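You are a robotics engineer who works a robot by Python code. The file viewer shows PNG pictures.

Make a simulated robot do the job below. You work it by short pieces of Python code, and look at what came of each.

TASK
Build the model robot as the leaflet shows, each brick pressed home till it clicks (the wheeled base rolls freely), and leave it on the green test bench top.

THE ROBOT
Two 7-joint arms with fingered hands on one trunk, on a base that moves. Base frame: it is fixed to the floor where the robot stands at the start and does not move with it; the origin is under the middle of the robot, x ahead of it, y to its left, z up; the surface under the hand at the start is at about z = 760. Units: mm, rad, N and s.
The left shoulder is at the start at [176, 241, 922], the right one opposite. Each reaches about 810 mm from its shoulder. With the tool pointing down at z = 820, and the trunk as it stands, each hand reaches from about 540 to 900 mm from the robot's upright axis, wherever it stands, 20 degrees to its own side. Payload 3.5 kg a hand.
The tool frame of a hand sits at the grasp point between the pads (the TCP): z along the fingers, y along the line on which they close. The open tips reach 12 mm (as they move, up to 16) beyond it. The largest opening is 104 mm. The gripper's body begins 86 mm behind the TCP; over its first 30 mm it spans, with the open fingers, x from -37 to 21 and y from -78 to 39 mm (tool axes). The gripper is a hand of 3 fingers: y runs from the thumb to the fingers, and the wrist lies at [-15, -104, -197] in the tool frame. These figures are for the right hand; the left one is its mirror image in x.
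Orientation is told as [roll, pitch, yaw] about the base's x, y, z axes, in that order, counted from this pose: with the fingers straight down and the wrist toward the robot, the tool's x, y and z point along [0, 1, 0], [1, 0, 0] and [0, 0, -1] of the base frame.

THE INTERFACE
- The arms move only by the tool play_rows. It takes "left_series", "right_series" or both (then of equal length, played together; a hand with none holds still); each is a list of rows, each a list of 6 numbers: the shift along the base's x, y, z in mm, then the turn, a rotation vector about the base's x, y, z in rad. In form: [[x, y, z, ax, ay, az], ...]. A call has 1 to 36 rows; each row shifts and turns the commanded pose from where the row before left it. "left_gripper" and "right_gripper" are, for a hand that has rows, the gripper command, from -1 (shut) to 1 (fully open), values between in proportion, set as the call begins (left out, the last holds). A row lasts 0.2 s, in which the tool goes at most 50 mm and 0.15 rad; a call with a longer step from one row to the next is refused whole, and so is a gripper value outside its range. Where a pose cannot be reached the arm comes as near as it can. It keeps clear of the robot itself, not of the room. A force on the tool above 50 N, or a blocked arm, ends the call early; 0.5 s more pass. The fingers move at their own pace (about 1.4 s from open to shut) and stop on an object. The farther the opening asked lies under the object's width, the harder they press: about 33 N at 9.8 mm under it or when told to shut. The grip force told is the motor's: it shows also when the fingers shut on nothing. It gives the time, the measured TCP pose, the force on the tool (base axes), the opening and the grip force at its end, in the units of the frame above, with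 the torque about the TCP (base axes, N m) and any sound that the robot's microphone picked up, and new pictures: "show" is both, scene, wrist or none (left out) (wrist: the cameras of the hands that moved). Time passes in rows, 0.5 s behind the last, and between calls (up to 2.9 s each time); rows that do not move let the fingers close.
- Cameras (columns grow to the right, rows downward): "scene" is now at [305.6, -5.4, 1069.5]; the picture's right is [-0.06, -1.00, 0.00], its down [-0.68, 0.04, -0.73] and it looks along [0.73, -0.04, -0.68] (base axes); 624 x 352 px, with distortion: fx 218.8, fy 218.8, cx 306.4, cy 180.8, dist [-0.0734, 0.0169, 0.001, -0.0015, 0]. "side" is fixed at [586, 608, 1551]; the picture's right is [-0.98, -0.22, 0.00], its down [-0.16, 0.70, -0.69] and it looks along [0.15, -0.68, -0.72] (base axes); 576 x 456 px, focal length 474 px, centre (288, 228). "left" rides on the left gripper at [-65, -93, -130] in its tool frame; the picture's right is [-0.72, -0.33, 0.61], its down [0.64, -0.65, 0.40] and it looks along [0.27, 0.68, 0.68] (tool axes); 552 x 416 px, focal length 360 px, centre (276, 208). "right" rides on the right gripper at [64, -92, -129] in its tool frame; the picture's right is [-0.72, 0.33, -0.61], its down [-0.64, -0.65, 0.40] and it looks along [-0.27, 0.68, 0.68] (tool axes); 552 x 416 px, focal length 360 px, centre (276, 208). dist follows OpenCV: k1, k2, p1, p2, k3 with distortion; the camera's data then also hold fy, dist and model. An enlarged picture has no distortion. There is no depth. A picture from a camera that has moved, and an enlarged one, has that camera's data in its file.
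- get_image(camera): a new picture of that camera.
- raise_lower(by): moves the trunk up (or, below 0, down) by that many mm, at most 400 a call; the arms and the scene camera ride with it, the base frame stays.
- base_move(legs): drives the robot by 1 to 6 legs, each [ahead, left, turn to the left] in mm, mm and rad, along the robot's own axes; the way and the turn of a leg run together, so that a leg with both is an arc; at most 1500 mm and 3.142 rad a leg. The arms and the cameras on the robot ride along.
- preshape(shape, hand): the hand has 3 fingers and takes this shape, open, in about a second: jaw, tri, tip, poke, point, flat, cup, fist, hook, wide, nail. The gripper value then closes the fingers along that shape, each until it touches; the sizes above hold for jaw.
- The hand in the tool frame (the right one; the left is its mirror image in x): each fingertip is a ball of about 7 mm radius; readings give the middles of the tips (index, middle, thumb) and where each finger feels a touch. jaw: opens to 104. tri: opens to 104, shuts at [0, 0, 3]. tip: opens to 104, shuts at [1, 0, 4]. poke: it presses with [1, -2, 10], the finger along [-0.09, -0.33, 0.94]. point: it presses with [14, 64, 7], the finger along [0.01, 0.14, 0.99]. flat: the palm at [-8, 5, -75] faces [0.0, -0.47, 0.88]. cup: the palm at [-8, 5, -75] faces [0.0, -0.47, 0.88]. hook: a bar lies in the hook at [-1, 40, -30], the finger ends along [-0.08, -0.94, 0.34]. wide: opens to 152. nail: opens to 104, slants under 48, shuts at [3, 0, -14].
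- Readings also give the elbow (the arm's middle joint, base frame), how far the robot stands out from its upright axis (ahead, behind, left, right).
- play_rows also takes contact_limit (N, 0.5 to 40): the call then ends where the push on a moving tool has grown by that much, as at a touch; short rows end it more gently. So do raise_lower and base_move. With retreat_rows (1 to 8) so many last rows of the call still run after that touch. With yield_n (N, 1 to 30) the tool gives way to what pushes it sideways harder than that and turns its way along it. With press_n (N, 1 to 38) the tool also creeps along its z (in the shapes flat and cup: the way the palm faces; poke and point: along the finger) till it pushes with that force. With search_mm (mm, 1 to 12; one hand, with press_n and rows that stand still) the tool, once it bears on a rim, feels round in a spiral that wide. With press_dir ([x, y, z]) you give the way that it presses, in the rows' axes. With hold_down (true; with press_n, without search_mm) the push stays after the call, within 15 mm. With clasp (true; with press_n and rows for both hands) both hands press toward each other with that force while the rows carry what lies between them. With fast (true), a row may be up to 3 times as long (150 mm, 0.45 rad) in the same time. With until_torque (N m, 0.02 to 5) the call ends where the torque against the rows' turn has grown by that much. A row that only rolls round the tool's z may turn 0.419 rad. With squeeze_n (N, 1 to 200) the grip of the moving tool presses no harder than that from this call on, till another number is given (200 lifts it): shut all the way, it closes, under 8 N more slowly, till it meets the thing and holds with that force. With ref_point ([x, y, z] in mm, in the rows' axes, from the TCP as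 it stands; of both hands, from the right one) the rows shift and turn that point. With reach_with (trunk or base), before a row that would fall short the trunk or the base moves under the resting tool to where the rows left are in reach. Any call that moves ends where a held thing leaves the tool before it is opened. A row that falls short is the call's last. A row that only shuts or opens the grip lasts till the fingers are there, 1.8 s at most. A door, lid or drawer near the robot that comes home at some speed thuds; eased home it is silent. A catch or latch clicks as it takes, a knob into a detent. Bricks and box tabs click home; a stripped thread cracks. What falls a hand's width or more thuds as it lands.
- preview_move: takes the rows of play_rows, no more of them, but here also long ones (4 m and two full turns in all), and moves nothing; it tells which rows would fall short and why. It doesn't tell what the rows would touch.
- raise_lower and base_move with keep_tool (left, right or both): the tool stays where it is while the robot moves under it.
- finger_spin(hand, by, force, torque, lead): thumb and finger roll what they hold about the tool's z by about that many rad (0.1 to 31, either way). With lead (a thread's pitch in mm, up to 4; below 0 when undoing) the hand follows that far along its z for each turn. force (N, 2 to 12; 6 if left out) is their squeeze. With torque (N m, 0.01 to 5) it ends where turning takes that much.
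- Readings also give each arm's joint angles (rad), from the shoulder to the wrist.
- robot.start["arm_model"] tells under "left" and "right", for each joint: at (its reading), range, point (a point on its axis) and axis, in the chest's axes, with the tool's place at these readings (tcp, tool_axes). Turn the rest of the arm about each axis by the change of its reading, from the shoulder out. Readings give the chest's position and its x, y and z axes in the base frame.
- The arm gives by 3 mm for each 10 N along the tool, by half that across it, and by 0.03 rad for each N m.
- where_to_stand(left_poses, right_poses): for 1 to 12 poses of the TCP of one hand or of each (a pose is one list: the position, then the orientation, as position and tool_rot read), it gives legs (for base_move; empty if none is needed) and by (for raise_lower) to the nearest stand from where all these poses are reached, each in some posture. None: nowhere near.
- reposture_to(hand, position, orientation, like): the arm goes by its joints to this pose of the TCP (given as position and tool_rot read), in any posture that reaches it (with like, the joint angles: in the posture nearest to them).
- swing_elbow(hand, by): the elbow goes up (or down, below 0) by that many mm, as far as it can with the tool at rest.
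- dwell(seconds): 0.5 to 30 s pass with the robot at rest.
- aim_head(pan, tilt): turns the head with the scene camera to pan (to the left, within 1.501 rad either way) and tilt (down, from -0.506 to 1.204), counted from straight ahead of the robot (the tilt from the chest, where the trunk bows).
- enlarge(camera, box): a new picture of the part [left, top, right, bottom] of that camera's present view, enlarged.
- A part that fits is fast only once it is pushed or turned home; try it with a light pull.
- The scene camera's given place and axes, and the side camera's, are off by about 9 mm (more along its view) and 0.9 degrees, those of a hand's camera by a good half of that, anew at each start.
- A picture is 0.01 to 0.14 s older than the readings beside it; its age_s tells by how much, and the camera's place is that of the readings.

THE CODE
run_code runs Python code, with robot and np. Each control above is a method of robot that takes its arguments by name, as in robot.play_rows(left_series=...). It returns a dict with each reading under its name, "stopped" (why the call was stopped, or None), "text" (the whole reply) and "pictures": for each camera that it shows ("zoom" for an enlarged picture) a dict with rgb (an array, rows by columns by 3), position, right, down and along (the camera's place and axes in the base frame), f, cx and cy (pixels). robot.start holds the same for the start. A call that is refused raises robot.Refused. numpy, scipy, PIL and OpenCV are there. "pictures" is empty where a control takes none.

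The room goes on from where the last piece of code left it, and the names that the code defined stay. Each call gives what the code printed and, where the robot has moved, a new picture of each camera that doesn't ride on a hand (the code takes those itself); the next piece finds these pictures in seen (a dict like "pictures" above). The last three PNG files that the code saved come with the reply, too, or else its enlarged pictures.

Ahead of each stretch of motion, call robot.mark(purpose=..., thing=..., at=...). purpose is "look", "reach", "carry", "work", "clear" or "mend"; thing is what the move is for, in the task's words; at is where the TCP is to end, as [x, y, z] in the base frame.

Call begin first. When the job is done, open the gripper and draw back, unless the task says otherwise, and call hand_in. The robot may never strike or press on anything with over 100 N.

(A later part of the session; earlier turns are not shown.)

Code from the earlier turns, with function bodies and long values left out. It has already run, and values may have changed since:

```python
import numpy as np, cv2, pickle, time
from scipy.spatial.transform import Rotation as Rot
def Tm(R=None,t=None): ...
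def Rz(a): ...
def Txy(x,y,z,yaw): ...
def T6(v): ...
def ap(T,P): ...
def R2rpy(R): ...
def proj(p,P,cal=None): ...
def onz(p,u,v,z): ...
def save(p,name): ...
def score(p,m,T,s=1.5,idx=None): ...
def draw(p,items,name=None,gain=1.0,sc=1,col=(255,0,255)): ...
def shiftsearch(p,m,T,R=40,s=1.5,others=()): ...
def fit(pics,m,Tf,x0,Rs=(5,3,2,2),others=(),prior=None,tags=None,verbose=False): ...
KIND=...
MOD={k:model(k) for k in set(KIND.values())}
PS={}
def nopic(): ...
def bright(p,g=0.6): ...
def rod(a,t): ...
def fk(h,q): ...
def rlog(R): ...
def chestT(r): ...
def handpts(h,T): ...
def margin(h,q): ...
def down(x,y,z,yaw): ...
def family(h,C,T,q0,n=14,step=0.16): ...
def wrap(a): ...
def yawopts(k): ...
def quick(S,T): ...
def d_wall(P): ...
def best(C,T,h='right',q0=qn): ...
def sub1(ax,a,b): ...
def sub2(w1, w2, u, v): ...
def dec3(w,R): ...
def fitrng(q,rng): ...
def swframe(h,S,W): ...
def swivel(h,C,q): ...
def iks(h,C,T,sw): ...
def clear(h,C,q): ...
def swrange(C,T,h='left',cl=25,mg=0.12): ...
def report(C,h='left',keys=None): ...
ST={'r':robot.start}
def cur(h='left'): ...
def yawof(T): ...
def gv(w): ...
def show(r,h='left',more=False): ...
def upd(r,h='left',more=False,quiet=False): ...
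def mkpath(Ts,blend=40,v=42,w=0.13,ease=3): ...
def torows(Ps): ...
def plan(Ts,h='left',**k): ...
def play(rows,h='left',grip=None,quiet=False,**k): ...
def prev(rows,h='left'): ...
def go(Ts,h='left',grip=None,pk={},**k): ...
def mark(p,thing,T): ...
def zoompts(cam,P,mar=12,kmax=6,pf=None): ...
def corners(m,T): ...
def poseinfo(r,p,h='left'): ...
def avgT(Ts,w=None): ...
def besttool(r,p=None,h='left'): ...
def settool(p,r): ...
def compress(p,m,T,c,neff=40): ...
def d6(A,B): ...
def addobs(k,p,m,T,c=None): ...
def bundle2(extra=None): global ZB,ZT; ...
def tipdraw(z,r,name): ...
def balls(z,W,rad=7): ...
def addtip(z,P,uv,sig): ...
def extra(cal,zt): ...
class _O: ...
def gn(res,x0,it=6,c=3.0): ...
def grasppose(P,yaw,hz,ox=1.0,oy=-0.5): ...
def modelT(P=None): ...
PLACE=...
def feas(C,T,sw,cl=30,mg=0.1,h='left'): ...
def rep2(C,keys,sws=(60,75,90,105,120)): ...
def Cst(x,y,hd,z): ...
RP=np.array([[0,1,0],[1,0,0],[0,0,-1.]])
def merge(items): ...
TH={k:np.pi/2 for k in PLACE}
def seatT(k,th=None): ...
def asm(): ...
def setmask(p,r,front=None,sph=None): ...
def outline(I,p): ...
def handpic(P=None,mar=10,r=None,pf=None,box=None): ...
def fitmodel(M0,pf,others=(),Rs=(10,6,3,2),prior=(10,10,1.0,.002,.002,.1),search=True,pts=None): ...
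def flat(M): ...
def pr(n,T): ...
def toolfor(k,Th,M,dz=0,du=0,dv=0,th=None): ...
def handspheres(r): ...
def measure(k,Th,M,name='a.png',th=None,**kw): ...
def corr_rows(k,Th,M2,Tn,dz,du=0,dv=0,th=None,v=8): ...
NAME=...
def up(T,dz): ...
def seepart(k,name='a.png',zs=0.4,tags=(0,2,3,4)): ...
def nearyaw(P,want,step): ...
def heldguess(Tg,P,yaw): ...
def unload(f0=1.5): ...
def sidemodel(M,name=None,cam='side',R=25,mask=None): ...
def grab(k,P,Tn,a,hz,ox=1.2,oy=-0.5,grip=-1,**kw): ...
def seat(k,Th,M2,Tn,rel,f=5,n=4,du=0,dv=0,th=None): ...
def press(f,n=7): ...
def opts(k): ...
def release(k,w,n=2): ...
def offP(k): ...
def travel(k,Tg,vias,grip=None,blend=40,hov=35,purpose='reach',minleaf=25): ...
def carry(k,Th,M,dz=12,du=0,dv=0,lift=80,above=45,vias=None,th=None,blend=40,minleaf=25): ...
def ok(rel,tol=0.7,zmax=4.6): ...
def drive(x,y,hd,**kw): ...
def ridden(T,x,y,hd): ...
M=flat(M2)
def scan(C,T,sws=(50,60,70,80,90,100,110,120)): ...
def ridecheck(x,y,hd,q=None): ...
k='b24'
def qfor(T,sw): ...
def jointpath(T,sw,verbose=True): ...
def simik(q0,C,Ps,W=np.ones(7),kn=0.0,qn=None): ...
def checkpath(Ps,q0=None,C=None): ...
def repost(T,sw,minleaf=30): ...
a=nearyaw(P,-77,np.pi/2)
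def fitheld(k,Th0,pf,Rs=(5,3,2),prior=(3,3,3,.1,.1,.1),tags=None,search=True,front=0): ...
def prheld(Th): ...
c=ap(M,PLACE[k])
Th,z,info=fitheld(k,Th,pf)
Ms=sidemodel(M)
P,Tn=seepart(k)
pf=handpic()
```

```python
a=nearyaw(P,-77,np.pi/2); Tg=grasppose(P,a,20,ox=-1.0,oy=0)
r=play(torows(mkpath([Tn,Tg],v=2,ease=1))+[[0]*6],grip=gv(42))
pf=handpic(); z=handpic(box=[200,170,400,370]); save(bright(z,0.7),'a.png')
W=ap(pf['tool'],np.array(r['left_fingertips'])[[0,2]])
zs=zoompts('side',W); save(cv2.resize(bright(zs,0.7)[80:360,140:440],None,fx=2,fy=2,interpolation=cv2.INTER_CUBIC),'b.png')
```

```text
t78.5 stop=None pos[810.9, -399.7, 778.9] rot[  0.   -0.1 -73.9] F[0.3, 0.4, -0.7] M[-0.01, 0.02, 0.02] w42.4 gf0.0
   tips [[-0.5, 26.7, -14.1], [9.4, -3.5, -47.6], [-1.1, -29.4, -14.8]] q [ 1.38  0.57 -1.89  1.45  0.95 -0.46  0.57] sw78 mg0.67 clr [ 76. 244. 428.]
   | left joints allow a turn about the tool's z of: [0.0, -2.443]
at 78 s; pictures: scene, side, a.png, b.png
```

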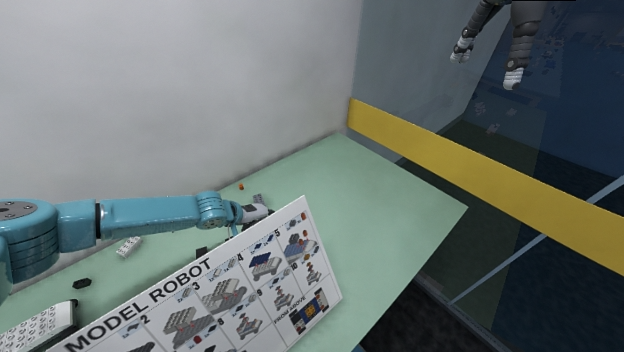

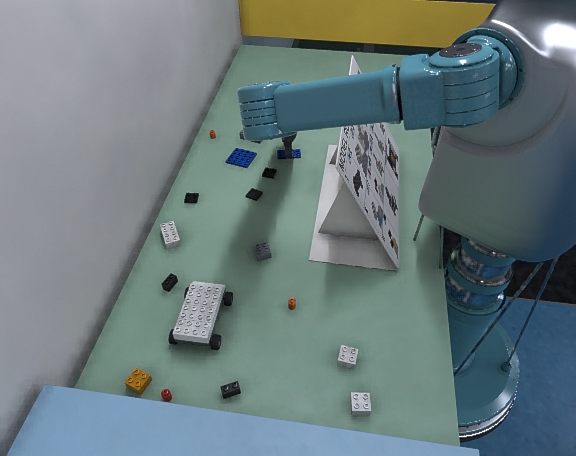

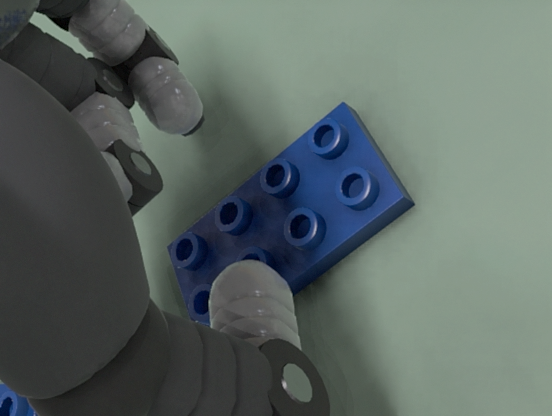

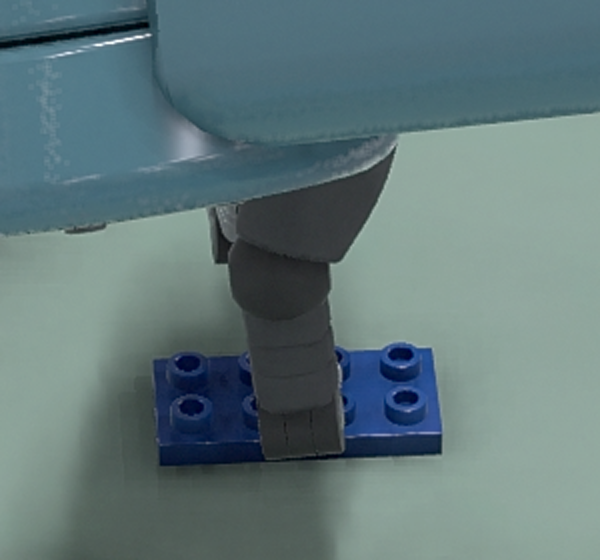

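```python
P,Tn=seepart(k,name=None)
Tg=grasppose(P,nearyaw(P,-77,np.pi/2),-0.5,ox=-0.8,oy=-1.0)
mark('reach',NAME[k],up(Tg,-4))
r=play(torows(mkpath([Tn,Tg],v=12,ease=1)),quiet=True)
r=play([[0]*6]*3,press_n=3,press_dir=[0,0,-1])
r=play([[0]*6]*4,grip=-1,squeeze_n=6,press_n=3,press_dir=[0,0,-1])
def handspheres(r):
    i,m_,t=np.array(r['left_fingertips'],float); L=[]
    def chain(pts,rs):
        for (a,ra),(b,rb) in zip(zip(pts[:-1],rs[:-1]),zip(pts[1:],rs[1:])):
            for s in np.linspace(0,1,5): L.append((np.array(a)+s*(np.array(b)-np.array(a)),ra+s*(rb-ra)))
    if t[2]<-6:
        chain([t,t+[0,-17,-6],[0,t[1]*0.6-25,-42],[0,t[1]*0.3-22,-60],[2,-22,-80],[6,-25,-100]],[9,11,12.5,17,21,23])
        chain([i,i+[0,15,-6],[-4,i[1]*0.6+32,-45],[-6,28,-85]],[7.5,9,10,14])
    else:
        chain([t+[0,-1,0],t+[0,-2,-15],[0,t[1]*0.7-11,-36],[0,t[1]*0.4-16,-56],[2,-22,-80],[6,-25,-100]],[9.5,11.5,12.5,17,20,23])
        chain([i,[i[0],i[1]*0.85+15,-17],[-6,i[1]*0.5+32,-48],[-7,28,-85]],[7.5,10,11,14])
    if m_[2]>-20: chain([m_,[12,m_[1]*0.85+15,-17],[12,m_[1]*0.5+32,-48],[12,28,-85]],[7.5,10,11,14])
    else: chain([m_,m_+[0,18,8],m_+[2,35,-5]],[7.5,9,10])
    return L
pf=handpic(); Th=np.linalg.inv(pf['tool'])@Txy(*P)
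Th,z,info=fitheld(k,Th,pf,front=None); prheld(Th); print(info); pr('plate',pf['tool']@Th)
save(outline(draw(z,[(MOD['p24'],pf['tool']@Th)],gain=0.7),z),'a.png')
```

```text
b24 seen [ 810.  -400.5  760.1] d [-1.4  0.5  0.9] dyaw 1.3 {'n': 309, 'nvis': 308, 'med': 0.34, 'inl': 0.97}
t80.2 stop=None pos[812.0, -400.4, 755.1] rot[  0.   -0.1 -74. ] F[0.0, -0.4, 0.4] M[-0.03, 0.01, 0.01] w41.8 gf0.2
   tips [[-1.2, 27.2, -14.2], [9.4, -3.5, -47.6], [-1.1, -29.4, -14.8]] q [ 1.33  0.54 -1.89  1.38  0.94 -0.42  0.56] sw78 mg0.67 clr [ 64. 245. 426.]
   | left_mean force: [0.0, 0.05, -0.18]
   | left joints allow a turn about the tool's z of: [0.0, -2.269]
t82.5 stop=None pos[812.2, -400.4, 755.6] rot[  0.   -0.1 -73.9] F[0.2, 0.6, 2.7] M[0.03, 0.04, 0.0] w26.1 gf5.5
   tips [[-2.2, 20.2, -14.3], [9.0, -2.6, -57.0], [-2.4, -22.1, -14.8]] q [ 1.33  0.54 -1.89  1.38  0.94 -0.42  0.55] sw78 mg0.67 clr [ 65. 244. 426.]
   | left_mean force: [-0.18, 0.69, 2.82]
   | left_touch: [[1.1, 14.4, -9.1], -, [0.7, -16.8, -9.2]]
   | left joints allow a turn about the tool's z of: [0.0, -2.269]
held: tool xyz [-0.75 -0.78 -3.83] yaw 90.15 tilt about tool x 0.28, tool y 0.37
{'n': 308, 'nvis': 306, 'med': 0.24420965228550343, 'inl': 0.974025974025974}
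plate [ 811.01 -400.67  759.77] [ 0.16 -0.39 16.17]
at 83 s; pictures: scene, side, a.png
```

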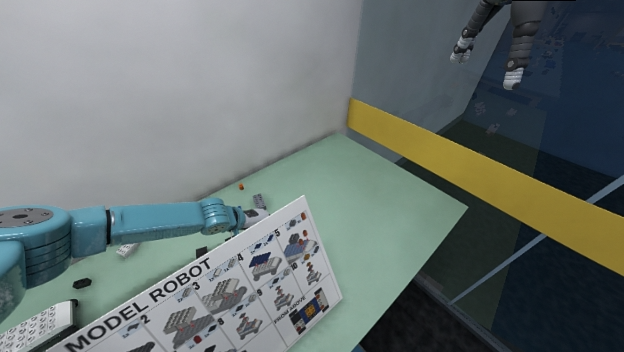

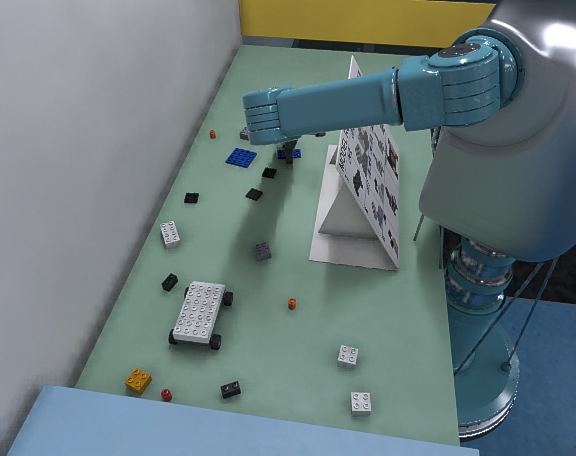

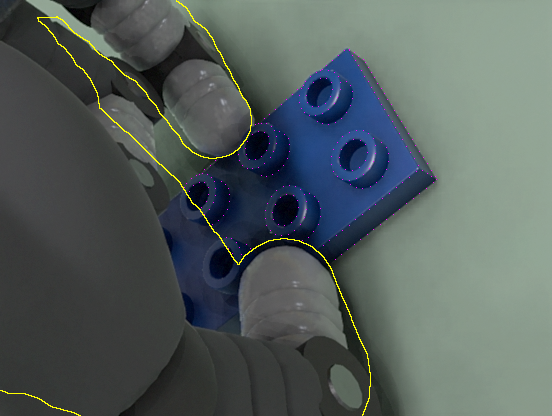

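```python
mark('carry',NAME[k],c+[0,0,-4])
r=play([[0,0,5,0,0,0],[0,0,8,0,0,0],[0,0,8,0,0,0]])
pf=handpic(); Th,z,info=fitheld(k,Th,pf,front=None); prheld(Th); print(info); pr('plate',pf['tool']@Th)
draw(z,[(MOD['p24'],pf['tool']@Th)],'a.png',gain=0.7)
```

```text
t83.5 stop=None pos[809.4, -400.4, 775.8] rot[  0.1  -0.1 -73.9] F[-0.2, 0.1, 0.3] M[-0.02, 0.0, 0.0] w25.4 gf5.6
   tips [[-1.9, 20.1, -14.5], [8.9, -2.8, -58.2], [-1.9, -22.2, -14.3]] q [ 1.36  0.56 -1.88  1.44  0.95 -0.46  0.56] sw78 mg0.69 clr [ 73. 244. 426.]
   | left_touch: [[1.1, 14.7, -7.1], -, [0.5, -17.5, -6.8]]
   | left joints allow a turn about the tool's z of: [0.0, -2.443]
held: tool xyz [-1.95 -3.9  -3.76] yaw 91.16 tilt about tool x -0.07, tool y 2.85
{'n': 200, 'nvis': 315, 'med': 0.506852360865562, 'inl': 0.78}
plate [ 807.36 -397.71  779.9 ] [-0.25 -2.9  17.23]
at 83 s; pictures: scene, side, a.png
```

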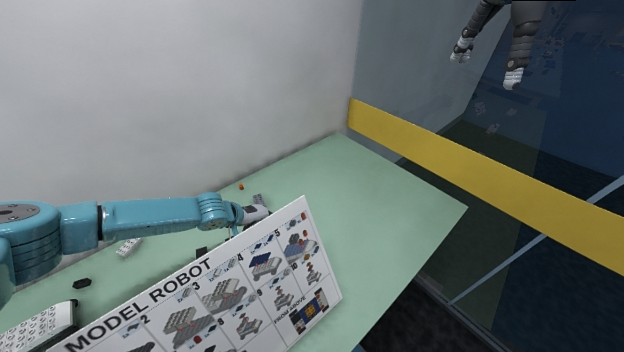

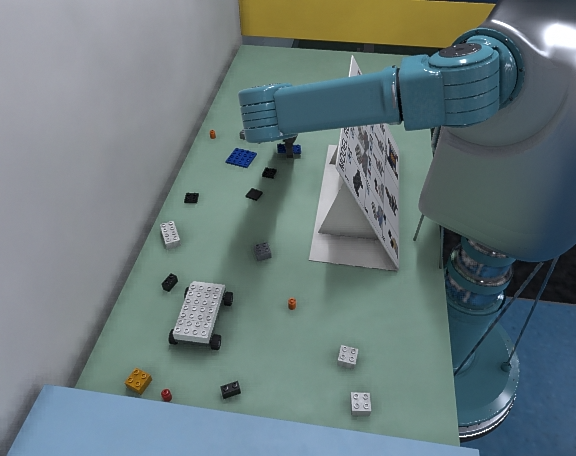

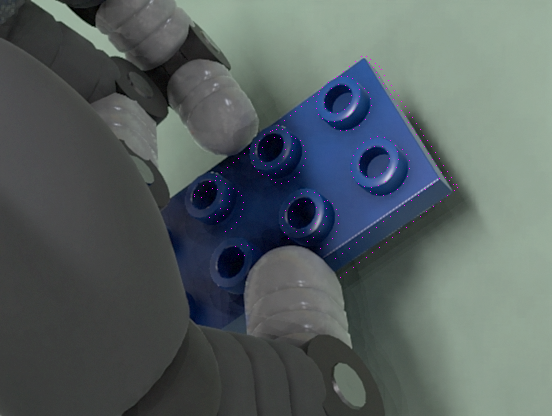

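```python
def multifit(k,Th0,pf,starts,prior=(3,3,3,.2,.2,.1),front=None,tags=None):
    m=MOD[KIND[k]]; z=handpic(corners(m,pf['tool']@Th0),mar=16,pf=pf); setmask(z,ST['r'],front=front); out=[]
    for dz,tx,ty in starts:
        T1=Th0.copy(); T1[:3,:3]=Rot.from_euler('xy',np.radians([tx,ty])).as_matrix()@T1[:3,:3]; T1[2,3]+=dz
        T=z['tool']@T1; d,s=shiftsearch(z,m,T,R=30); c=ap(T,[0,0,m['h']]); T[:3,3]+=onz(z,*(proj(z,c)+d),c[2])-c; out.append((s,np.linalg.inv(z['tool'])@T))
    out.sort(key=lambda t:-t[0]); res=[]
    for s,T1 in out[:4]:
        x,info=fit([z],m,lambda v:z['tool']@T1@T6(v),np.zeros(6),Rs=(6,4,3,2),prior=prior,tags=tags); T2=T1@T6(x); res.append((score(z,m,z['tool']@T2,s=1.0),T2,info))
    res.sort(key=lambda t:-t[0]); return res[0][1],z,res[0][2]
Th0=Tm(RP@Rz(np.pi/2),[-0.8,-0.8,-2])
Th,z,info=multifit(k,Th0,pf,[(dz,tx,ty) for dz in(-1,1) for tx in(-4,0,4) for ty in(-12,-6,0,6,12)]); prheld(Th); print(info); pr('plate',pf['tool']@Th)
draw(z,[(MOD['p24'],pf['tool']@Th)],'a.png',gain=0.7)
```

```text
held: tool xyz [-0.28 -1.19 -3.  ] yaw 90.41 tilt about tool x -1.48, tool y 7.59
{'n': 310, 'nvis': 319, 'med': 0.2604981618066392, 'inl': 0.9709677419354839}
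plate [ 809.73 -399.86  779.15] [-1.66 -7.63 16.49]
at 83 s; pictures: a.png
```

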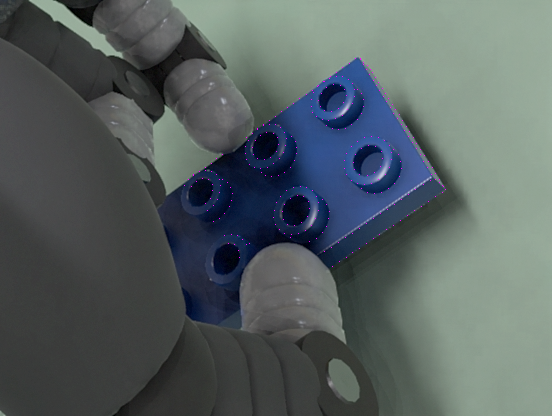

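```python
OFF=np.array([-0.8,0.5,0.3]); M=Tm(None,OFF)@Ms
Tg=toolfor(k,Th,M,14); T0=cur()
Ps=plan([up(T0,105),up(Tg,45),Tg],blend=50,v=36); print(checkpath(Ps)); rows=torows(Ps); print(len(rows),prev(rows)); print(np.degrees(R2rpy(Tg[:3,:3])))
nopic()
```

```text
min leaf 36 wall 109 blue 92 joint margin -0.15; end [164.2, 108.9, 92.1, -0.1, 32.1] maxdq 0.21
23 every row is in reach
[ -7.58593176   1.4835495  -86.4448897 ]
at 83 s; pictures: scene, side, z.png
```

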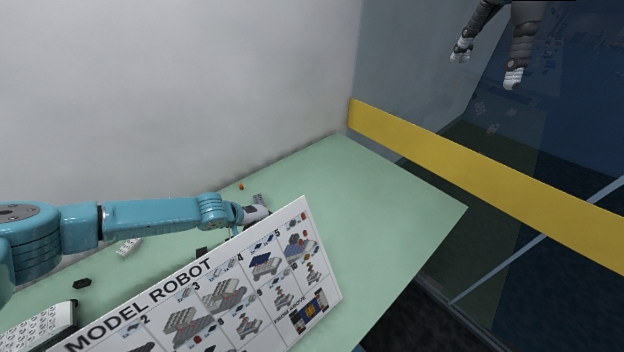

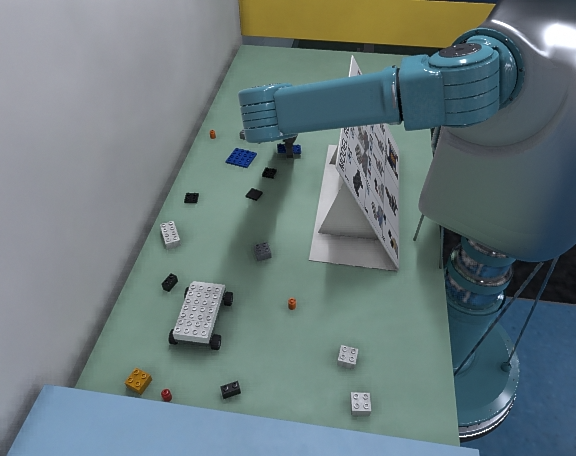

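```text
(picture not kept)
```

```python
V=up(T0,85); V[0,3]+=35; V[1,3]+=25
Ps=plan([V,up(Tg,40),Tg],blend=50,v=36); print(checkpath(Ps)); rows=torows(Ps); t=prev(rows); print(len(rows),t)
mark('carry',NAME[k],toolfor(k,Th,M,4))
if t.startswith('every'): r=play(rows)
def measure(k,Th,M,name='a.png',th=None,starts=None,**kw):
    pf=handpic()
    if starts: Th,z1,i1=multifit(k,Th,pf,starts,**kw)
    else: Th,z1,i1=fitheld(k,Th,pf,**kw)
    prheld(Th); held=(MOD[KIND[k]],pf['tool']@Th)
    M2,z2,i2=fitmodel(M,pf,[held]); pr('M',M2)
    print('fits',{a:round(b,2) for a,b in i1.items()},{a:round(b,2) for a,b in i2.items()})
    rel=np.linalg.inv(M2@Tm(None,seatT(k)[:3,3]))@held[1]; rel[:3,:3]=rel[:3,:3]@Rz(-(TH[k] if th is None else th))
    pr('part rel. seat (u,v,z)',rel)
    if name: save(np.hstack([outline(draw(z1,[held],gain=0.7),z1),outline(draw(z2,[(asm(),M2),held],gain=0.8),z2)]),name)
    return Th,M2,pf['tool'],rel
SS=[(dz,0,ty) for dz in(0,1.5) for ty in(-8,-4,0,4,8)]
Th,M2,Tn,rel=measure(k,Th,M,starts=SS)
```

```text
min leaf 74 wall 109 blue 92 joint margin -0.11; end [164.3, 108.9, 92.1, -0.1, 34.1] maxdq 0.19
22 every row is in reach
t88.2 stop=None pos[857.3, 194.7, 821.9] rot[ -7.6   1.8 -86.6] F[-0.2, -0.9, 0.1] M[-0.04, 0.01, 0.0] w25.3 gf5.4
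   tips [[-2.3, 20.0, -12.7], [8.7, -2.7, -59.3], [-2.1, -22.0, -14.0]] q [ 1.15  1.46 -1.96  0.75  2.88 -1.31 -2.09] sw39 mg-0.02 clr [165. 109.  92.]
   | left_touch: [[2.6, 15.0, -8.7], -, [2.2, -17.1, -7.1]]
   | left joints allow a turn about the tool's z of: [0.175, -0.175]
held: tool xyz [ 0.81 -0.6  -2.51] yaw 89.68 tilt about tool x 0.97, tool y 14.98
M [859.5  147.38 791.12] [ 1.100e-01  3.000e-02 -8.597e+01]
fits {'n': 313, 'nvis': 315, 'med': 0.26, 'inl': 0.94} {'n': 1019, 'nvis': 1178, 'med': 0.34, 'inl': 0.87}
part rel. seat (u,v,z) [ 0.45  2.98 14.22] [ 7.23  2.68 -0.85]
at 88 s; pictures: scene, side, a.png
```

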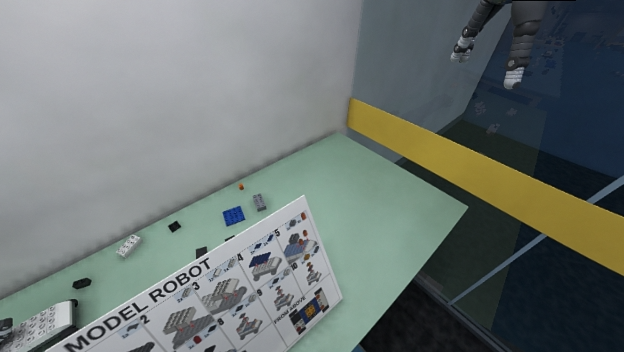

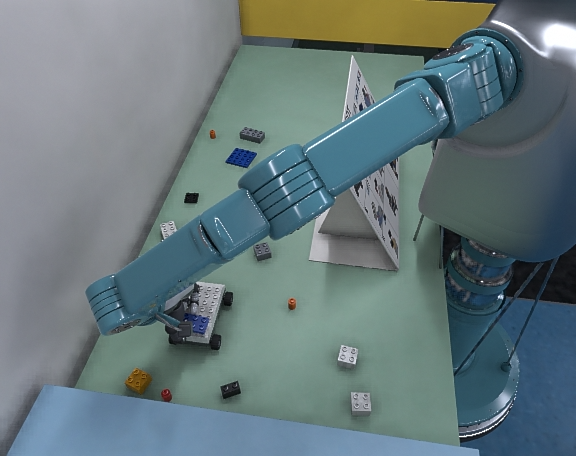

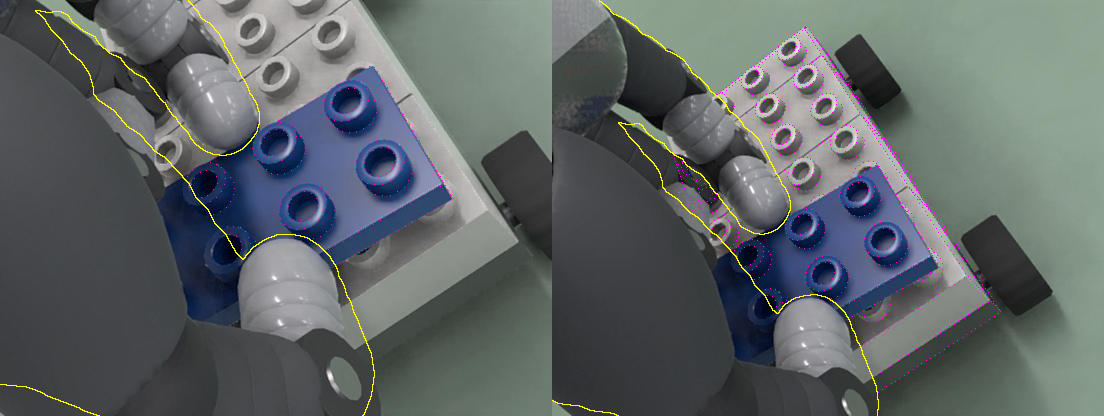

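```python
def levelled(Th,r,flatx=False):
    """part pose in the tool once it has turned level about the line between the two touches"""
    t=[x for x in r['left_touch'] if not isinstance(x,str) and x is not None]; piv=np.mean(np.array(t,float),0)
    e=Rot.from_matrix(RP.T@Th[:3,:3]); n=-Th[:3,2]; ang=np.arctan2(n[0],n[2])
    Rr=rod(np.array([0,1.,0]),-ang); return Tm(Rr,piv-Rr@piv)@Th
print(r['left_touch']); Tl=levelled(Th,r); prheld(Tl)
Tg=toolfor(k,Tl,M2,4); print(np.degrees(R2rpy(Tg[:3,:3])).round(1))
for sw in (40,50,60,70,80,90): q=qfor(Tg,sw); print(sw,q.round(2),round(margin('left',q),2))
print(checkpath(mkpath([Tn,Tg],v=5))); print(r['left_elbow'],[ap(chestT(r),fk('left',qfor(Tn,s))[1][3]).round(0) for s in (40,60,80)])
nopic()
```

```text
[[2.6, 15.0, -8.7], None, [2.2, -17.1, -7.1]]
held: tool xyz [-0.53 -0.6  -3.1 ] yaw 89.68 tilt about tool x 0.97, tool y -0.00
[  0.1  -0.9 -85.7]
40 [ 0.03  1.53 -0.83  0.9   2.94 -1.16 -2.21] -0.08
50 [-0.48  1.47 -0.16  0.9   2.75 -1.19 -2.13] 0.11
60 [ 2.62  1.75 -3.11  0.9   2.57 -1.22 -2.06] -0.55
70 [ 2.66  1.82 -2.99  0.9   2.39 -1.27 -1.99] -0.42
80 [ 2.71  1.89 -2.88  0.9   2.22 -1.33 -1.94] -0.31
90 [ 2.77  1.96 -2.78  0.9   2.06 -1.4  -1.89] -0.22
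min leaf 166 wall 112 blue 80 joint margin -0.17; end [173.0, 138.0, 80.4, -0.2, 35.3] maxdq 0.05
[679.9, 190.0, 1165.2] [array([ 680.,  192., 1168.]), array([ 663.,  201., 1147.]), array([ 650.,  203., 1122.])]
at 88 s; pictures: z.png
```

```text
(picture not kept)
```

```python
def worldlevel(Th,r,Tn):
    t=[x for x in r['left_touch'] if x is not None]; piv=ap(Tn,np.mean(np.array(t,float),0)); Tp=Tn@Th
    ax=Tn[:3,1]; ang=sub1(ax,Tp[:3,2],np.array([0,0,1.])); Rr=rod(ax,ang)
    return np.linalg.inv(Tn)@Tm(Rr,piv-Rr@piv)@Tp
Tl=worldlevel(Th,r,Tn); Tg=toolfor(k,Tl,M2,9.5); print(np.degrees(R2rpy(Tg[:3,:3])).round(1),(Tg-Tn)[:3,3].round(2))
rows=torows(mkpath([Tn,Tg],v=3,ease=1)); t=prev(rows); print(t)
if t.startswith('every'):
    r=play(rows)
    Th,M2,Tn,rel=measure(k,Th,M2,starts=[(0,0,ty) for ty in(-6,-3,0,3)])
    Tl=worldlevel(Th,r,Tn); pr('levelled',np.linalg.inv(M2@Tm(None,PLACE[k]))@Tn@Tl)
```

```text
[ -7.5  -0.9 -85.7] [-2.33  0.16 -5.03]
every row is in reach
t89.1 stop=None pos[858.9, 193.8, 816.5] rot[ -7.3  -0.8 -86.1] F[0.3, 0.2, 0.1] M[0.03, -0.01, -0.04] w25.3 gf6.0
   tips [[-2.3, 20.0, -12.7], [8.7, -2.7, -59.3], [-2.1, -22.0, -14.0]] q [ 0.81  1.43 -1.59  0.68  2.88 -1.36 -2.11] sw41 mg-0.02 clr [161. 112.  88.]
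   | left_touch: [[1.4, 14.7, -7.6], -, [1.7, -16.5, -6.9]]
   | left joints allow a turn about the tool's z of: [0.175, 0.0]
held: tool xyz [ 0.73 -0.76 -2.77] yaw 89.73 tilt about tool x 0.96, tool y 15.14
M [862.17 146.71 792.36] [ 1.300e-01 -8.000e-02 -8.601e+01]
fits {'n': 309, 'nvis': 316, 'med': 0.28, 'inl': 0.89} {'n': 943, 'nvis': 1110, 'med': 0.3, 'inl': 0.9}
part rel. seat (u,v,z) [0.55 1.06 8.7 ] [ 7.7   0.21 -0.24]
levelled [0.55 0.48 8.93] [ 0.19  0.13 89.63]
at 89 s; pictures: scene, side, a.png
```

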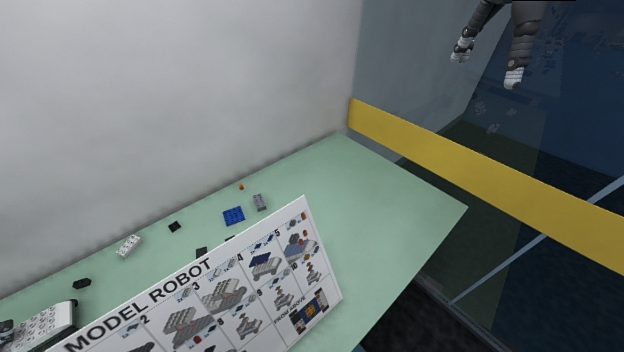

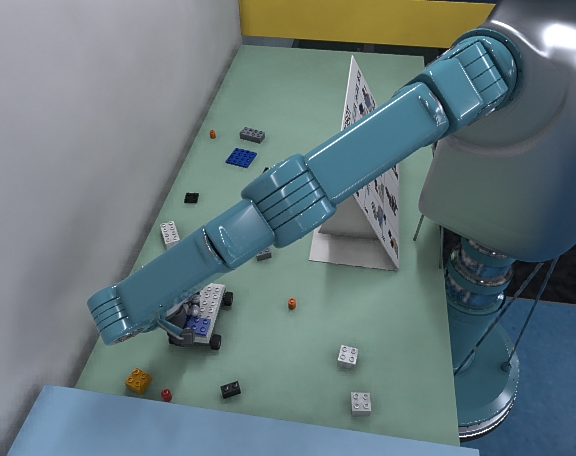

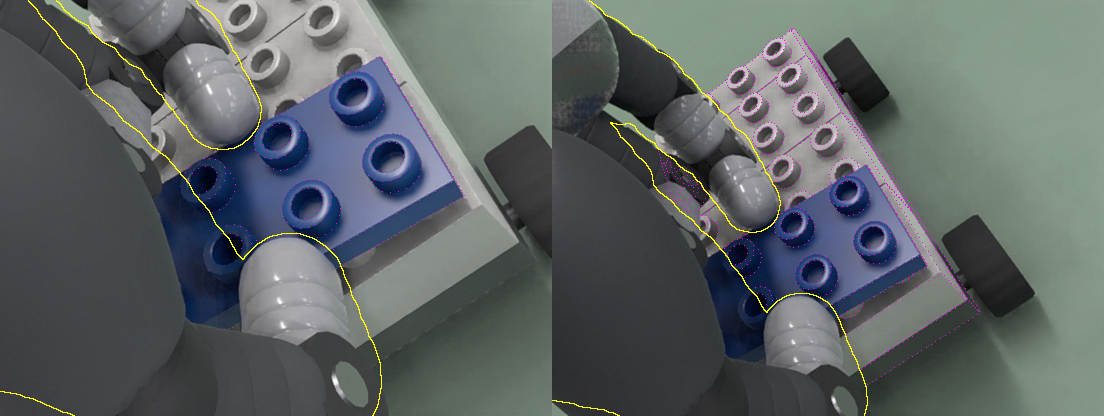

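```python
Tg=toolfor(k,Tl,M2,5.0); mark('carry',NAME[k],toolfor(k,Tl,M2,3.7))
d=np.r_[(Tg-Tn)[:3,3],rlog(Tg[:3,:3]@Tn[:3,:3].T)]
r=play([np.r_[d[:2],d[2]*0.3,d[3:]],[0,0,d[2]*0.7,0,0,0],[0]*6,[0]*6,[0]*6],press_n=2,press_dir=[0,0,-1])
Th,M2,Tn,rel=measure(k,Tl,M2,starts=[(0,0,ty) for ty in(-3,0,3,6)])
```

```text
t90.2 stop=None pos[855.9, 193.7, 812.5] rot[ -7.6  -1.1 -85.6] F[-0.5, 0.0, 2.7] M[0.02, -0.03, 0.03] w25.4 gf5.7
   tips [[-2.3, 20.0, -12.7], [8.7, -2.7, -59.3], [-0.8, -22.3, -14.7]] q [ 0.73  1.41 -1.51  0.64  2.88 -1.39 -2.12] sw41 mg-0.02 clr [157. 114.  86.]
   | left_mean force: [-0.19, 0.16, 1.65]
   | left_touch: [[2.5, 15.5, -8.0], -, [2.4, -15.2, -7.7]]
   | left joints allow a turn about the tool's z of: [0.175, 0.0]
held: tool xyz [ 0.82 -0.71 -2.53] yaw 89.27 tilt about tool x 0.37, tool y 8.07
M [860.62 146.91 792.33] [ 1.300e-01 -2.000e-02 -8.631e+01]
fits {'n': 300, 'nvis': 312, 'med': 0.29, 'inl': 0.95} {'n': 930, 'nvis': 1107, 'med': 0.26, 'inl': 0.91}
part rel. seat (u,v,z) [-0.04  0.12  3.58] [ 0.31 -0.82  0.03]
at 90 s; pictures: scene, side, a.png
```

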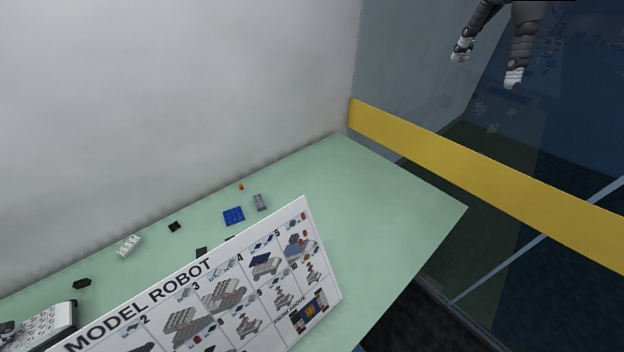

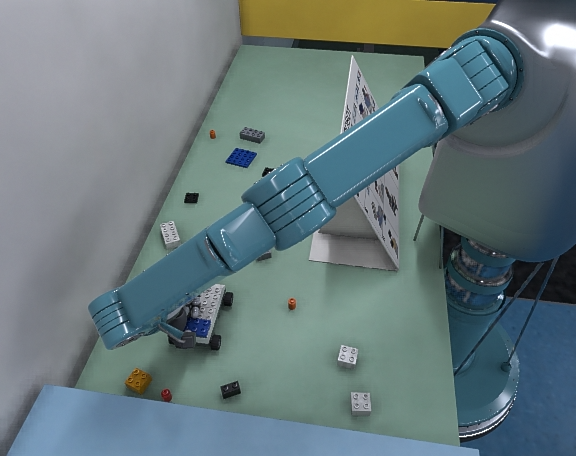

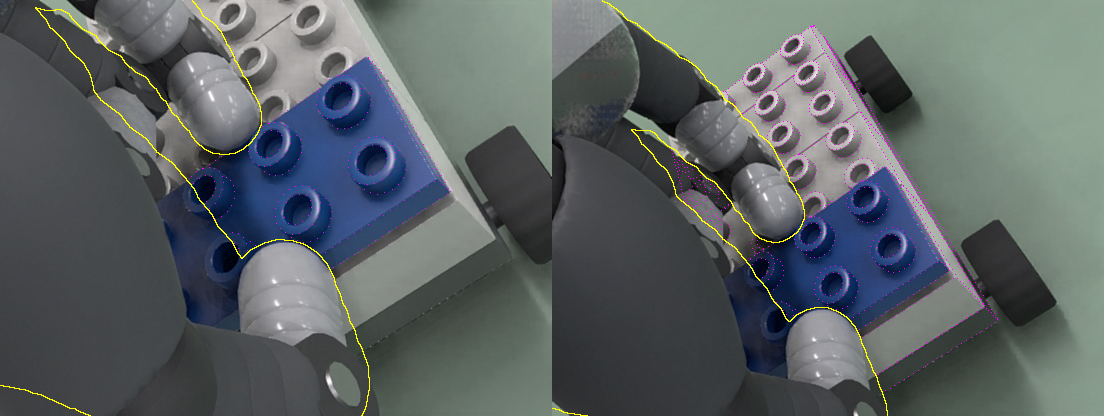

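```python
mark('clear',NAME[k],up(cur(),25))
r=play([[0,0,1.5,0,0,0],[0]*6,[0,0,4,0,0,0],[0,0,10,0,0,0],[0,0,10,0,0,0]],grip=gv(41))
Tl=np.linalg.inv(handpic()['tool'])@M2@Tm(None,[0,0,3.6])@seatT(k)
Th,M2,Tn,rel=measure(k,Tl,M2,starts=[(0,0,0)])
c=ap(M2,PLACE[k])
for yw in (-86,-60,-41,4):
    Tp=down(c[0],c[1],c[2]+10+4+4,np.radians(yw)); Ps=mkpath([cur(),Tp]); print(yw,checkpath(Ps),prev(torows(Ps))[:150]); print('    ',scan(chestT(r),Tp))
```

```text
t91.7 stop=None pos[856.0, 193.4, 836.5] rot[ -7.5  -1.1 -85.7] F[0.2, -0.8, 0.8] M[-0.04, 0.01, 0.01] w41.4 gf0.1
   tips [[-0.5, 27.7, -13.9], [10.0, -4.0, -47.1], [-0.5, -29.7, -14.8]] q [ 0.77  1.5  -1.49  0.76  2.83 -1.36 -2.06] sw44 mg0.03 clr [168. 113.  93.]
   | left joints allow a turn about the tool's z of: [0.349, 0.0]
held: tool xyz [ 3.89 -2.06 21.98] yaw 89.36 tilt about tool x 0.78, tool y 7.84
M [860.22 147.22 791.97] [ 9.000e-02 -5.000e-02 -8.637e+01]
fits {'n': 323, 'nvis': 343, 'med': 0.34, 'inl': 0.89} {'n': 1220, 'nvis': 1366, 'med': 0.27, 'inl': 0.91}
part rel. seat (u,v,z) [0.01 0.15 3.37] [ 0.17 -0.37  0.1 ]
-86 min leaf 172 wall 119 blue 90 joint margin -0.07; end [179.6, 137.3, 90.5, -0.1, 39.8] maxdq 0.10 every row is in reach
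     d539 50:L179/m0.08 60:L178/m0.31 70:L175/m0.47 80:L172/m0.58 90:L168/m0.61 100:L163/m0.53 110:L157/m0.45 120:L149/m0.36
-60 min leaf 171 wall 119 blue 93 joint margin -0.36; end [190.9, 161.4, 95.2, -0.4, 32.9] maxdq 0.15 every row is in reach
     d502 50:L191/m-0.48 60:L190/m-0.18 70:L188/m0.04 80:L185/m0.22 90:L182/m0.37 100:L177/m0.50 110:L170/m0.62 120:L163/m0.62
-41 min leaf 171 wall 118 blue 93 joint margin -0.55; end [194.8, 152.6, 104.2, -0.6, 32.1] maxdq 0.13 every row is in reach
     d471 50:L195/m-0.56 60:L194/m-0.29 70:L193/m-0.08 80:L192/m0.10 90:L188/m0.25 100:L184/m0.40 110:L178/m0.53 120:L169/m0.65
4 min leaf 171 wall 118 blue 93 joint margin -0.78; end [193.3, 144.6, 131.1, -0.7, 49.8] maxdq 0.15 every row is in reach
     d402 50:L192/m-0.69 60:L192/m-0.40 70:L192/m-0.17 80:L192/m0.02 90:L192/m0.18 100:L189/m0.32 110:L183/m0.46 120:L176/m0.59
at 92 s; pictures: scene, side, a.png
```

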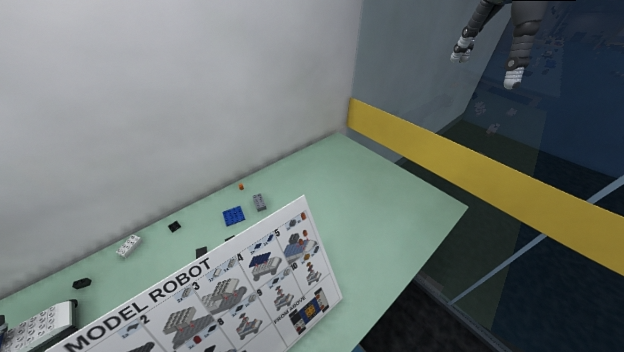

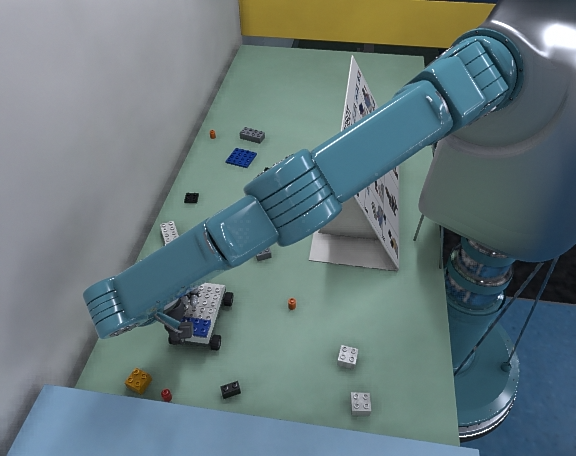

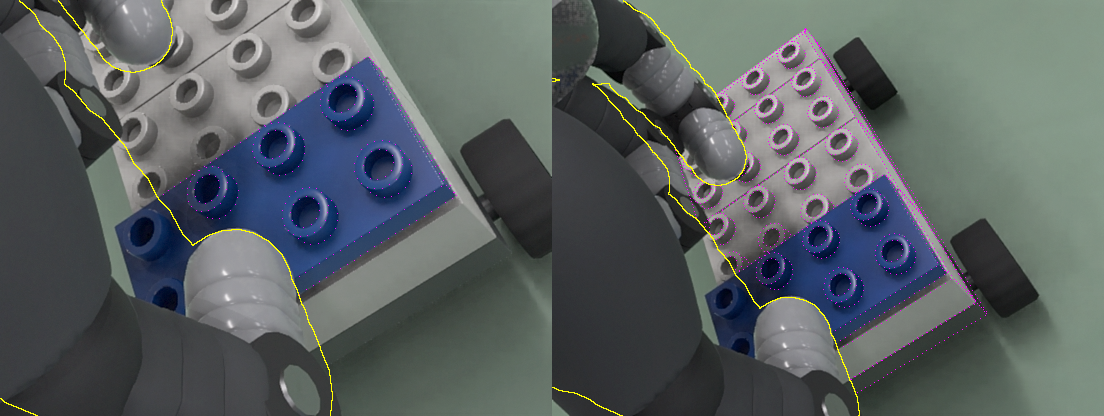

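```python
ya=np.arctan2(M2[1,0],M2[0,0])+np.pi/2
c=ap(M2,np.array(PLACE[k])+[1.5,0,0])
Tp=down(c[0],c[1],c[2]+3.5+10.6-4.4,ya); Tp[:3,3]-=Tp[:3,:3]@np.array([-1.5,-1,0])
for sw in (95,105,115): jointpath(up(Tp,22),sw)
Ps=mkpath([cur(),up(Tp,12)]); print(prev(torows(Ps)))
nopic()
```

```text
q1 [ 2.21  2.31 -2.26  1.84  0.88 -0.79  0.46] margin 0.26 min clr [168. 113.  66.] path [[856, 195, 837], [833, 245, 865], [810, 288, 877], [800, 302, 867], [815, 274, 846], [858, 195, 843]]
q1 [ 2.36  2.39 -2.25  1.84  0.87 -0.91  0.34] margin 0.17 min clr [168. 113.  67.] path [[856, 195, 837], [835, 247, 875], [810, 292, 890], [795, 307, 877], [808, 276, 849], [858, 195, 843]]
q1 [ 2.5   2.48 -2.23  1.84  0.83 -1.01  0.22] margin 0.09 min clr [168. 113.  68.] path [[856, 195, 837], [838, 249, 884], [809, 296, 902], [789, 312, 885], [803, 279, 852], [858, 195, 843]]
every row is in reach
at 92 s; pictures: scene, side, z.png
```

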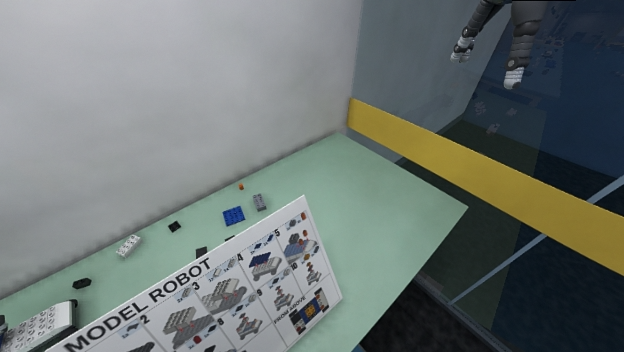

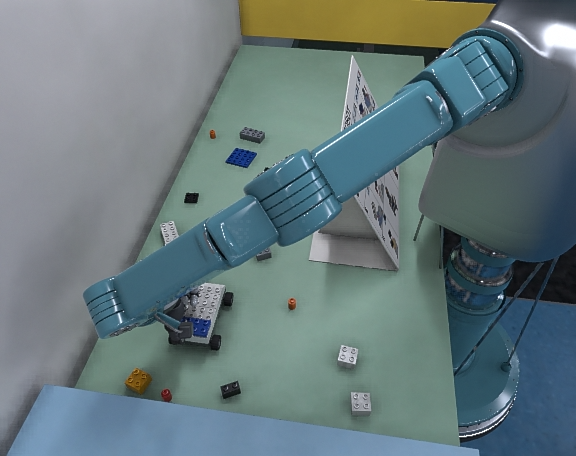

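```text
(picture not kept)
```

```python
Tn=handpic()['tool']
Ps=mkpath([Tn,up(Tp,8)]); rows=torows(Ps); t=prev(rows); print(t,len(rows))
mark('work',NAME[k],up(Tp,-3.5))
r=play(rows,grip=gv(3))
pf=handpic(); save(bright(pf,0.8),'a.png')
```

```text
every row is in reach 15
t97.4 stop=None pos[858.9, 195.3, 829.6] rot[ 0.3 -0.1  3.9] F[0.0, 0.1, 0.5] M[-0.04, -0.01, -0.03] w2.1 gf0.0
   tips [[-3.3, 8.7, -12.6], [9.0, -4.4, -47.4], [-3.1, -8.8, -14.6]] q [-0.58  0.62  0.89  1.81  0.79 -1.02  0.17] sw119 mg0.57 clr [177. 144. 132.]
   | left joints allow a turn about the tool's z of: [2.967, -3.665]
at 97 s; pictures: scene, side, a.png
```

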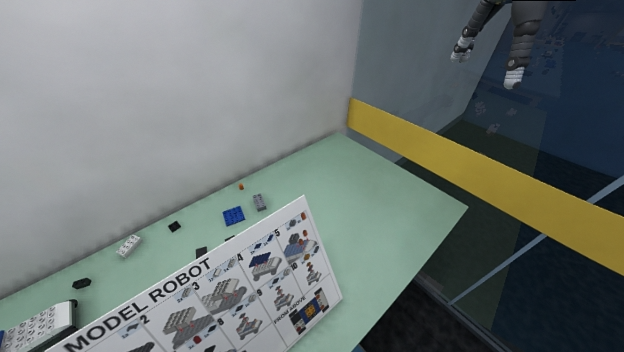

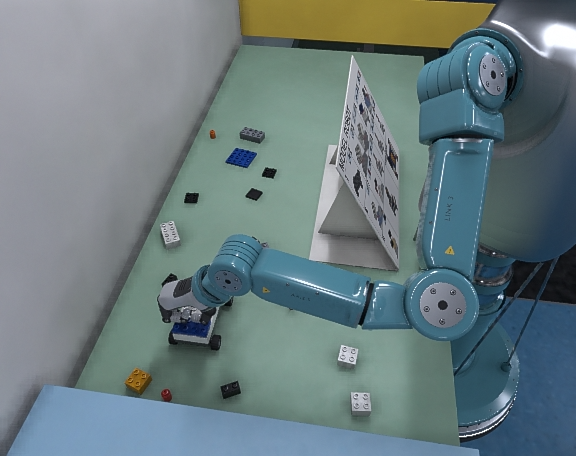

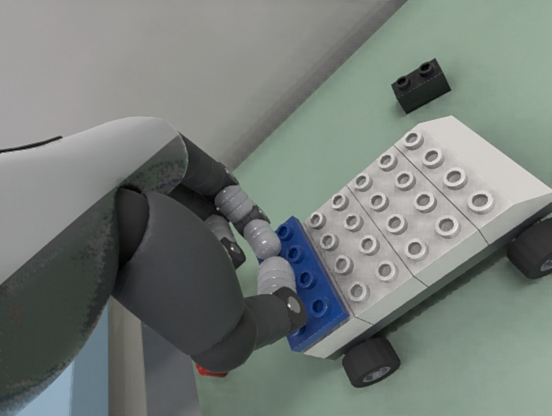

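```python
def loose(k,M,dz=3.5,name=None):
    """fit the model and a part lying loose on its studs"""
    pf=handpic(); held=(MOD[KIND[k]],M@Tm(None,[0,0,dz])@seatT(k))
    M2,z2,i2=fitmodel(M,pf,[held]); m=MOD[KIND[k]]; T0=M2@Tm(None,[0,0,dz])@seatT(k)
    z=handpic(corners(m,T0),mar=12,pf=pf); setmask(z,ST['r']); best=None
    for d in (0,-dz,-dz/2):
        T1=Tm(None,[0,0,d])@T0
        x,i1=fit([z],m,lambda v:T1@T6(v),np.zeros(6),Rs=(6,4,2),prior=[.3,.3,3,.1,.1,.01]); T=T1@T6(x); s=score(z,m,T,1.0)
        if best is None or s>best[0]: best=(s,T,i1)
    T=best[1]; rel=np.linalg.inv(M2@Tm(None,PLACE[k]))@T; rel[:3,:3]=rel[:3,:3]@Rz(-TH[k])
    pr('M',M2); pr('part rel. seat',rel); print({a:round(b,2) for a,b in best[2].items()},{a:round(b,2) for a,b in i2.items()})
    if name: save(np.hstack([outline(draw(z,[(m,T)],gain=0.7),z),outline(draw(z2,[(asm(),M2),(m,T)],gain=0.8),z2)]),name)
    return M2,pf['tool'],rel
M2,Tn,rel=loose(k,M2)
c=ap(M2,np.array(PLACE[k])+[0.5,0,0]); d=c-ap(Tn,[-2.2,0,0]); print(d.round(2))
r=play([[d[0],d[1],-3,0,0,0]]+[[0]*6]*4,press_n=8,press_dir=[0,0,-1])
M2,Tn,rel=loose(k,M2,name='a.png')
```

```text
M [861.19 146.74 792.04] [  0.24  -0.19 -86.38]
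part rel. seat [-0.36  0.31  3.36] [ 0.24 -1.07 -0.16]
{'n': 322, 'nvis': 337, 'med': 0.27, 'inl': 0.94} {'n': 1635, 'nvis': 1680, 'med': 0.29, 'inl': 0.87}
[ -0.39   1.31 -18.21]
t98.9 stop=None pos[859.1, 196.6, 817.5] rot[ 0.2 -0.5  3.7] F[-0.8, 0.3, 6.6] M[-0.04, -0.06, -0.03] w4.3 gf0.0
   tips [[-3.9, 8.4, -15.2], [9.0, -4.4, -47.4], [-2.3, -9.1, -15.9]] q [-0.56  0.61  0.87  1.78  0.79 -0.98  0.15] sw119 mg0.59 clr [176. 144. 129.]
   | left_mean force: [-0.27, 0.11, 4.73]
   | left_touch: [[-6.4, 10.6, -8.4], -, [-5.1, -8.0, -7.9]]
   | left joints allow a turn about the tool's z of: [2.793, -3.665]
M [861.03 147.35 792.04] [ 1.900e-01 -8.000e-02 -8.639e+01]
part rel. seat [-0.49  0.38  2.95] [-0.17  1.17 -0.11]
{'n': 276, 'nvis': 293, 'med': 0.32, 'inl': 0.92} {'n': 1623, 'nvis': 1673, 'med': 0.27, 'inl': 0.89}
at 99 s; pictures: scene, side, a.png
```

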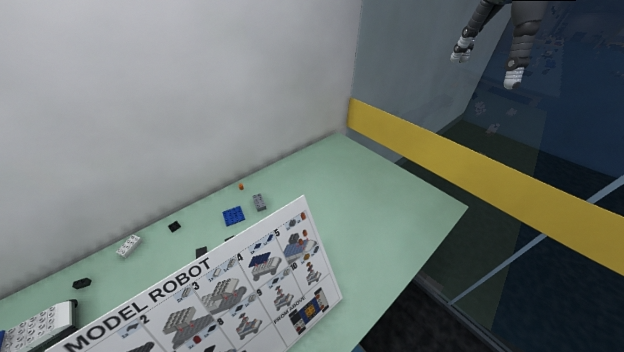

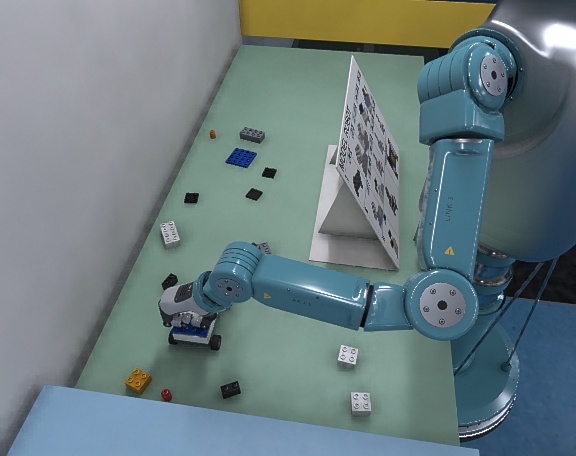

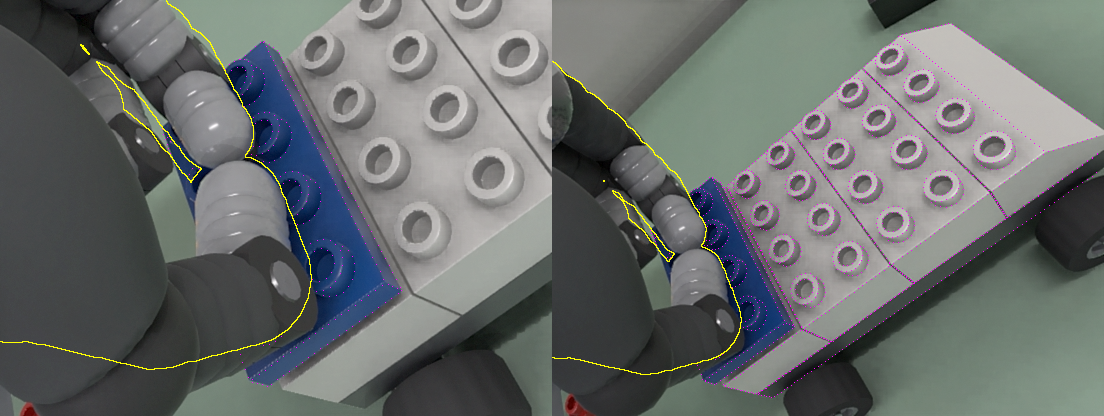

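```python
r=play([[0,0.8,0,0,0,0]]+[[0]*6]*7,press_n=32,press_dir=[0,0,-1])
M2,Tn,rel=loose(k,M2,name='a.png')
```

```text
t100.9 stop=None pos[860.7, 195.1, 812.4] rot[-0.1 -1.7  3.7] F[0.8, 0.3, 33.0] M[-0.22, 0.0, 0.01] w7.0 gf6.1
   tips [[-5.3, 4.0, -18.6], [7.8, -4.1, -55.7], [-2.9, -7.2, -19.1]] q [-0.55  0.6   0.85  1.75  0.78 -0.94  0.14] sw119 mg0.60 clr [176. 142. 128.]
   | left_mean force: [-0.95, 0.01, 26.76]
   | left_touch: [[-5.9, 5.4, -12.4], -, [-4.4, -6.7, -12.6]]
   | left joints allow a turn about the tool's z of: [2.094, -3.316]
M [860.12 146.14 792.52] [ 2.300e-01 -4.000e-02 -8.629e+01]
part rel. seat [-0.74  0.54  1.38] [ 0.28  7.32 -0.15]
{'n': 260, 'nvis': 302, 'med': 0.29, 'inl': 0.91} {'n': 1590, 'nvis': 1660, 'med': 0.27, 'inl': 0.88}
at 101 s; pictures: scene, side, a.png
```

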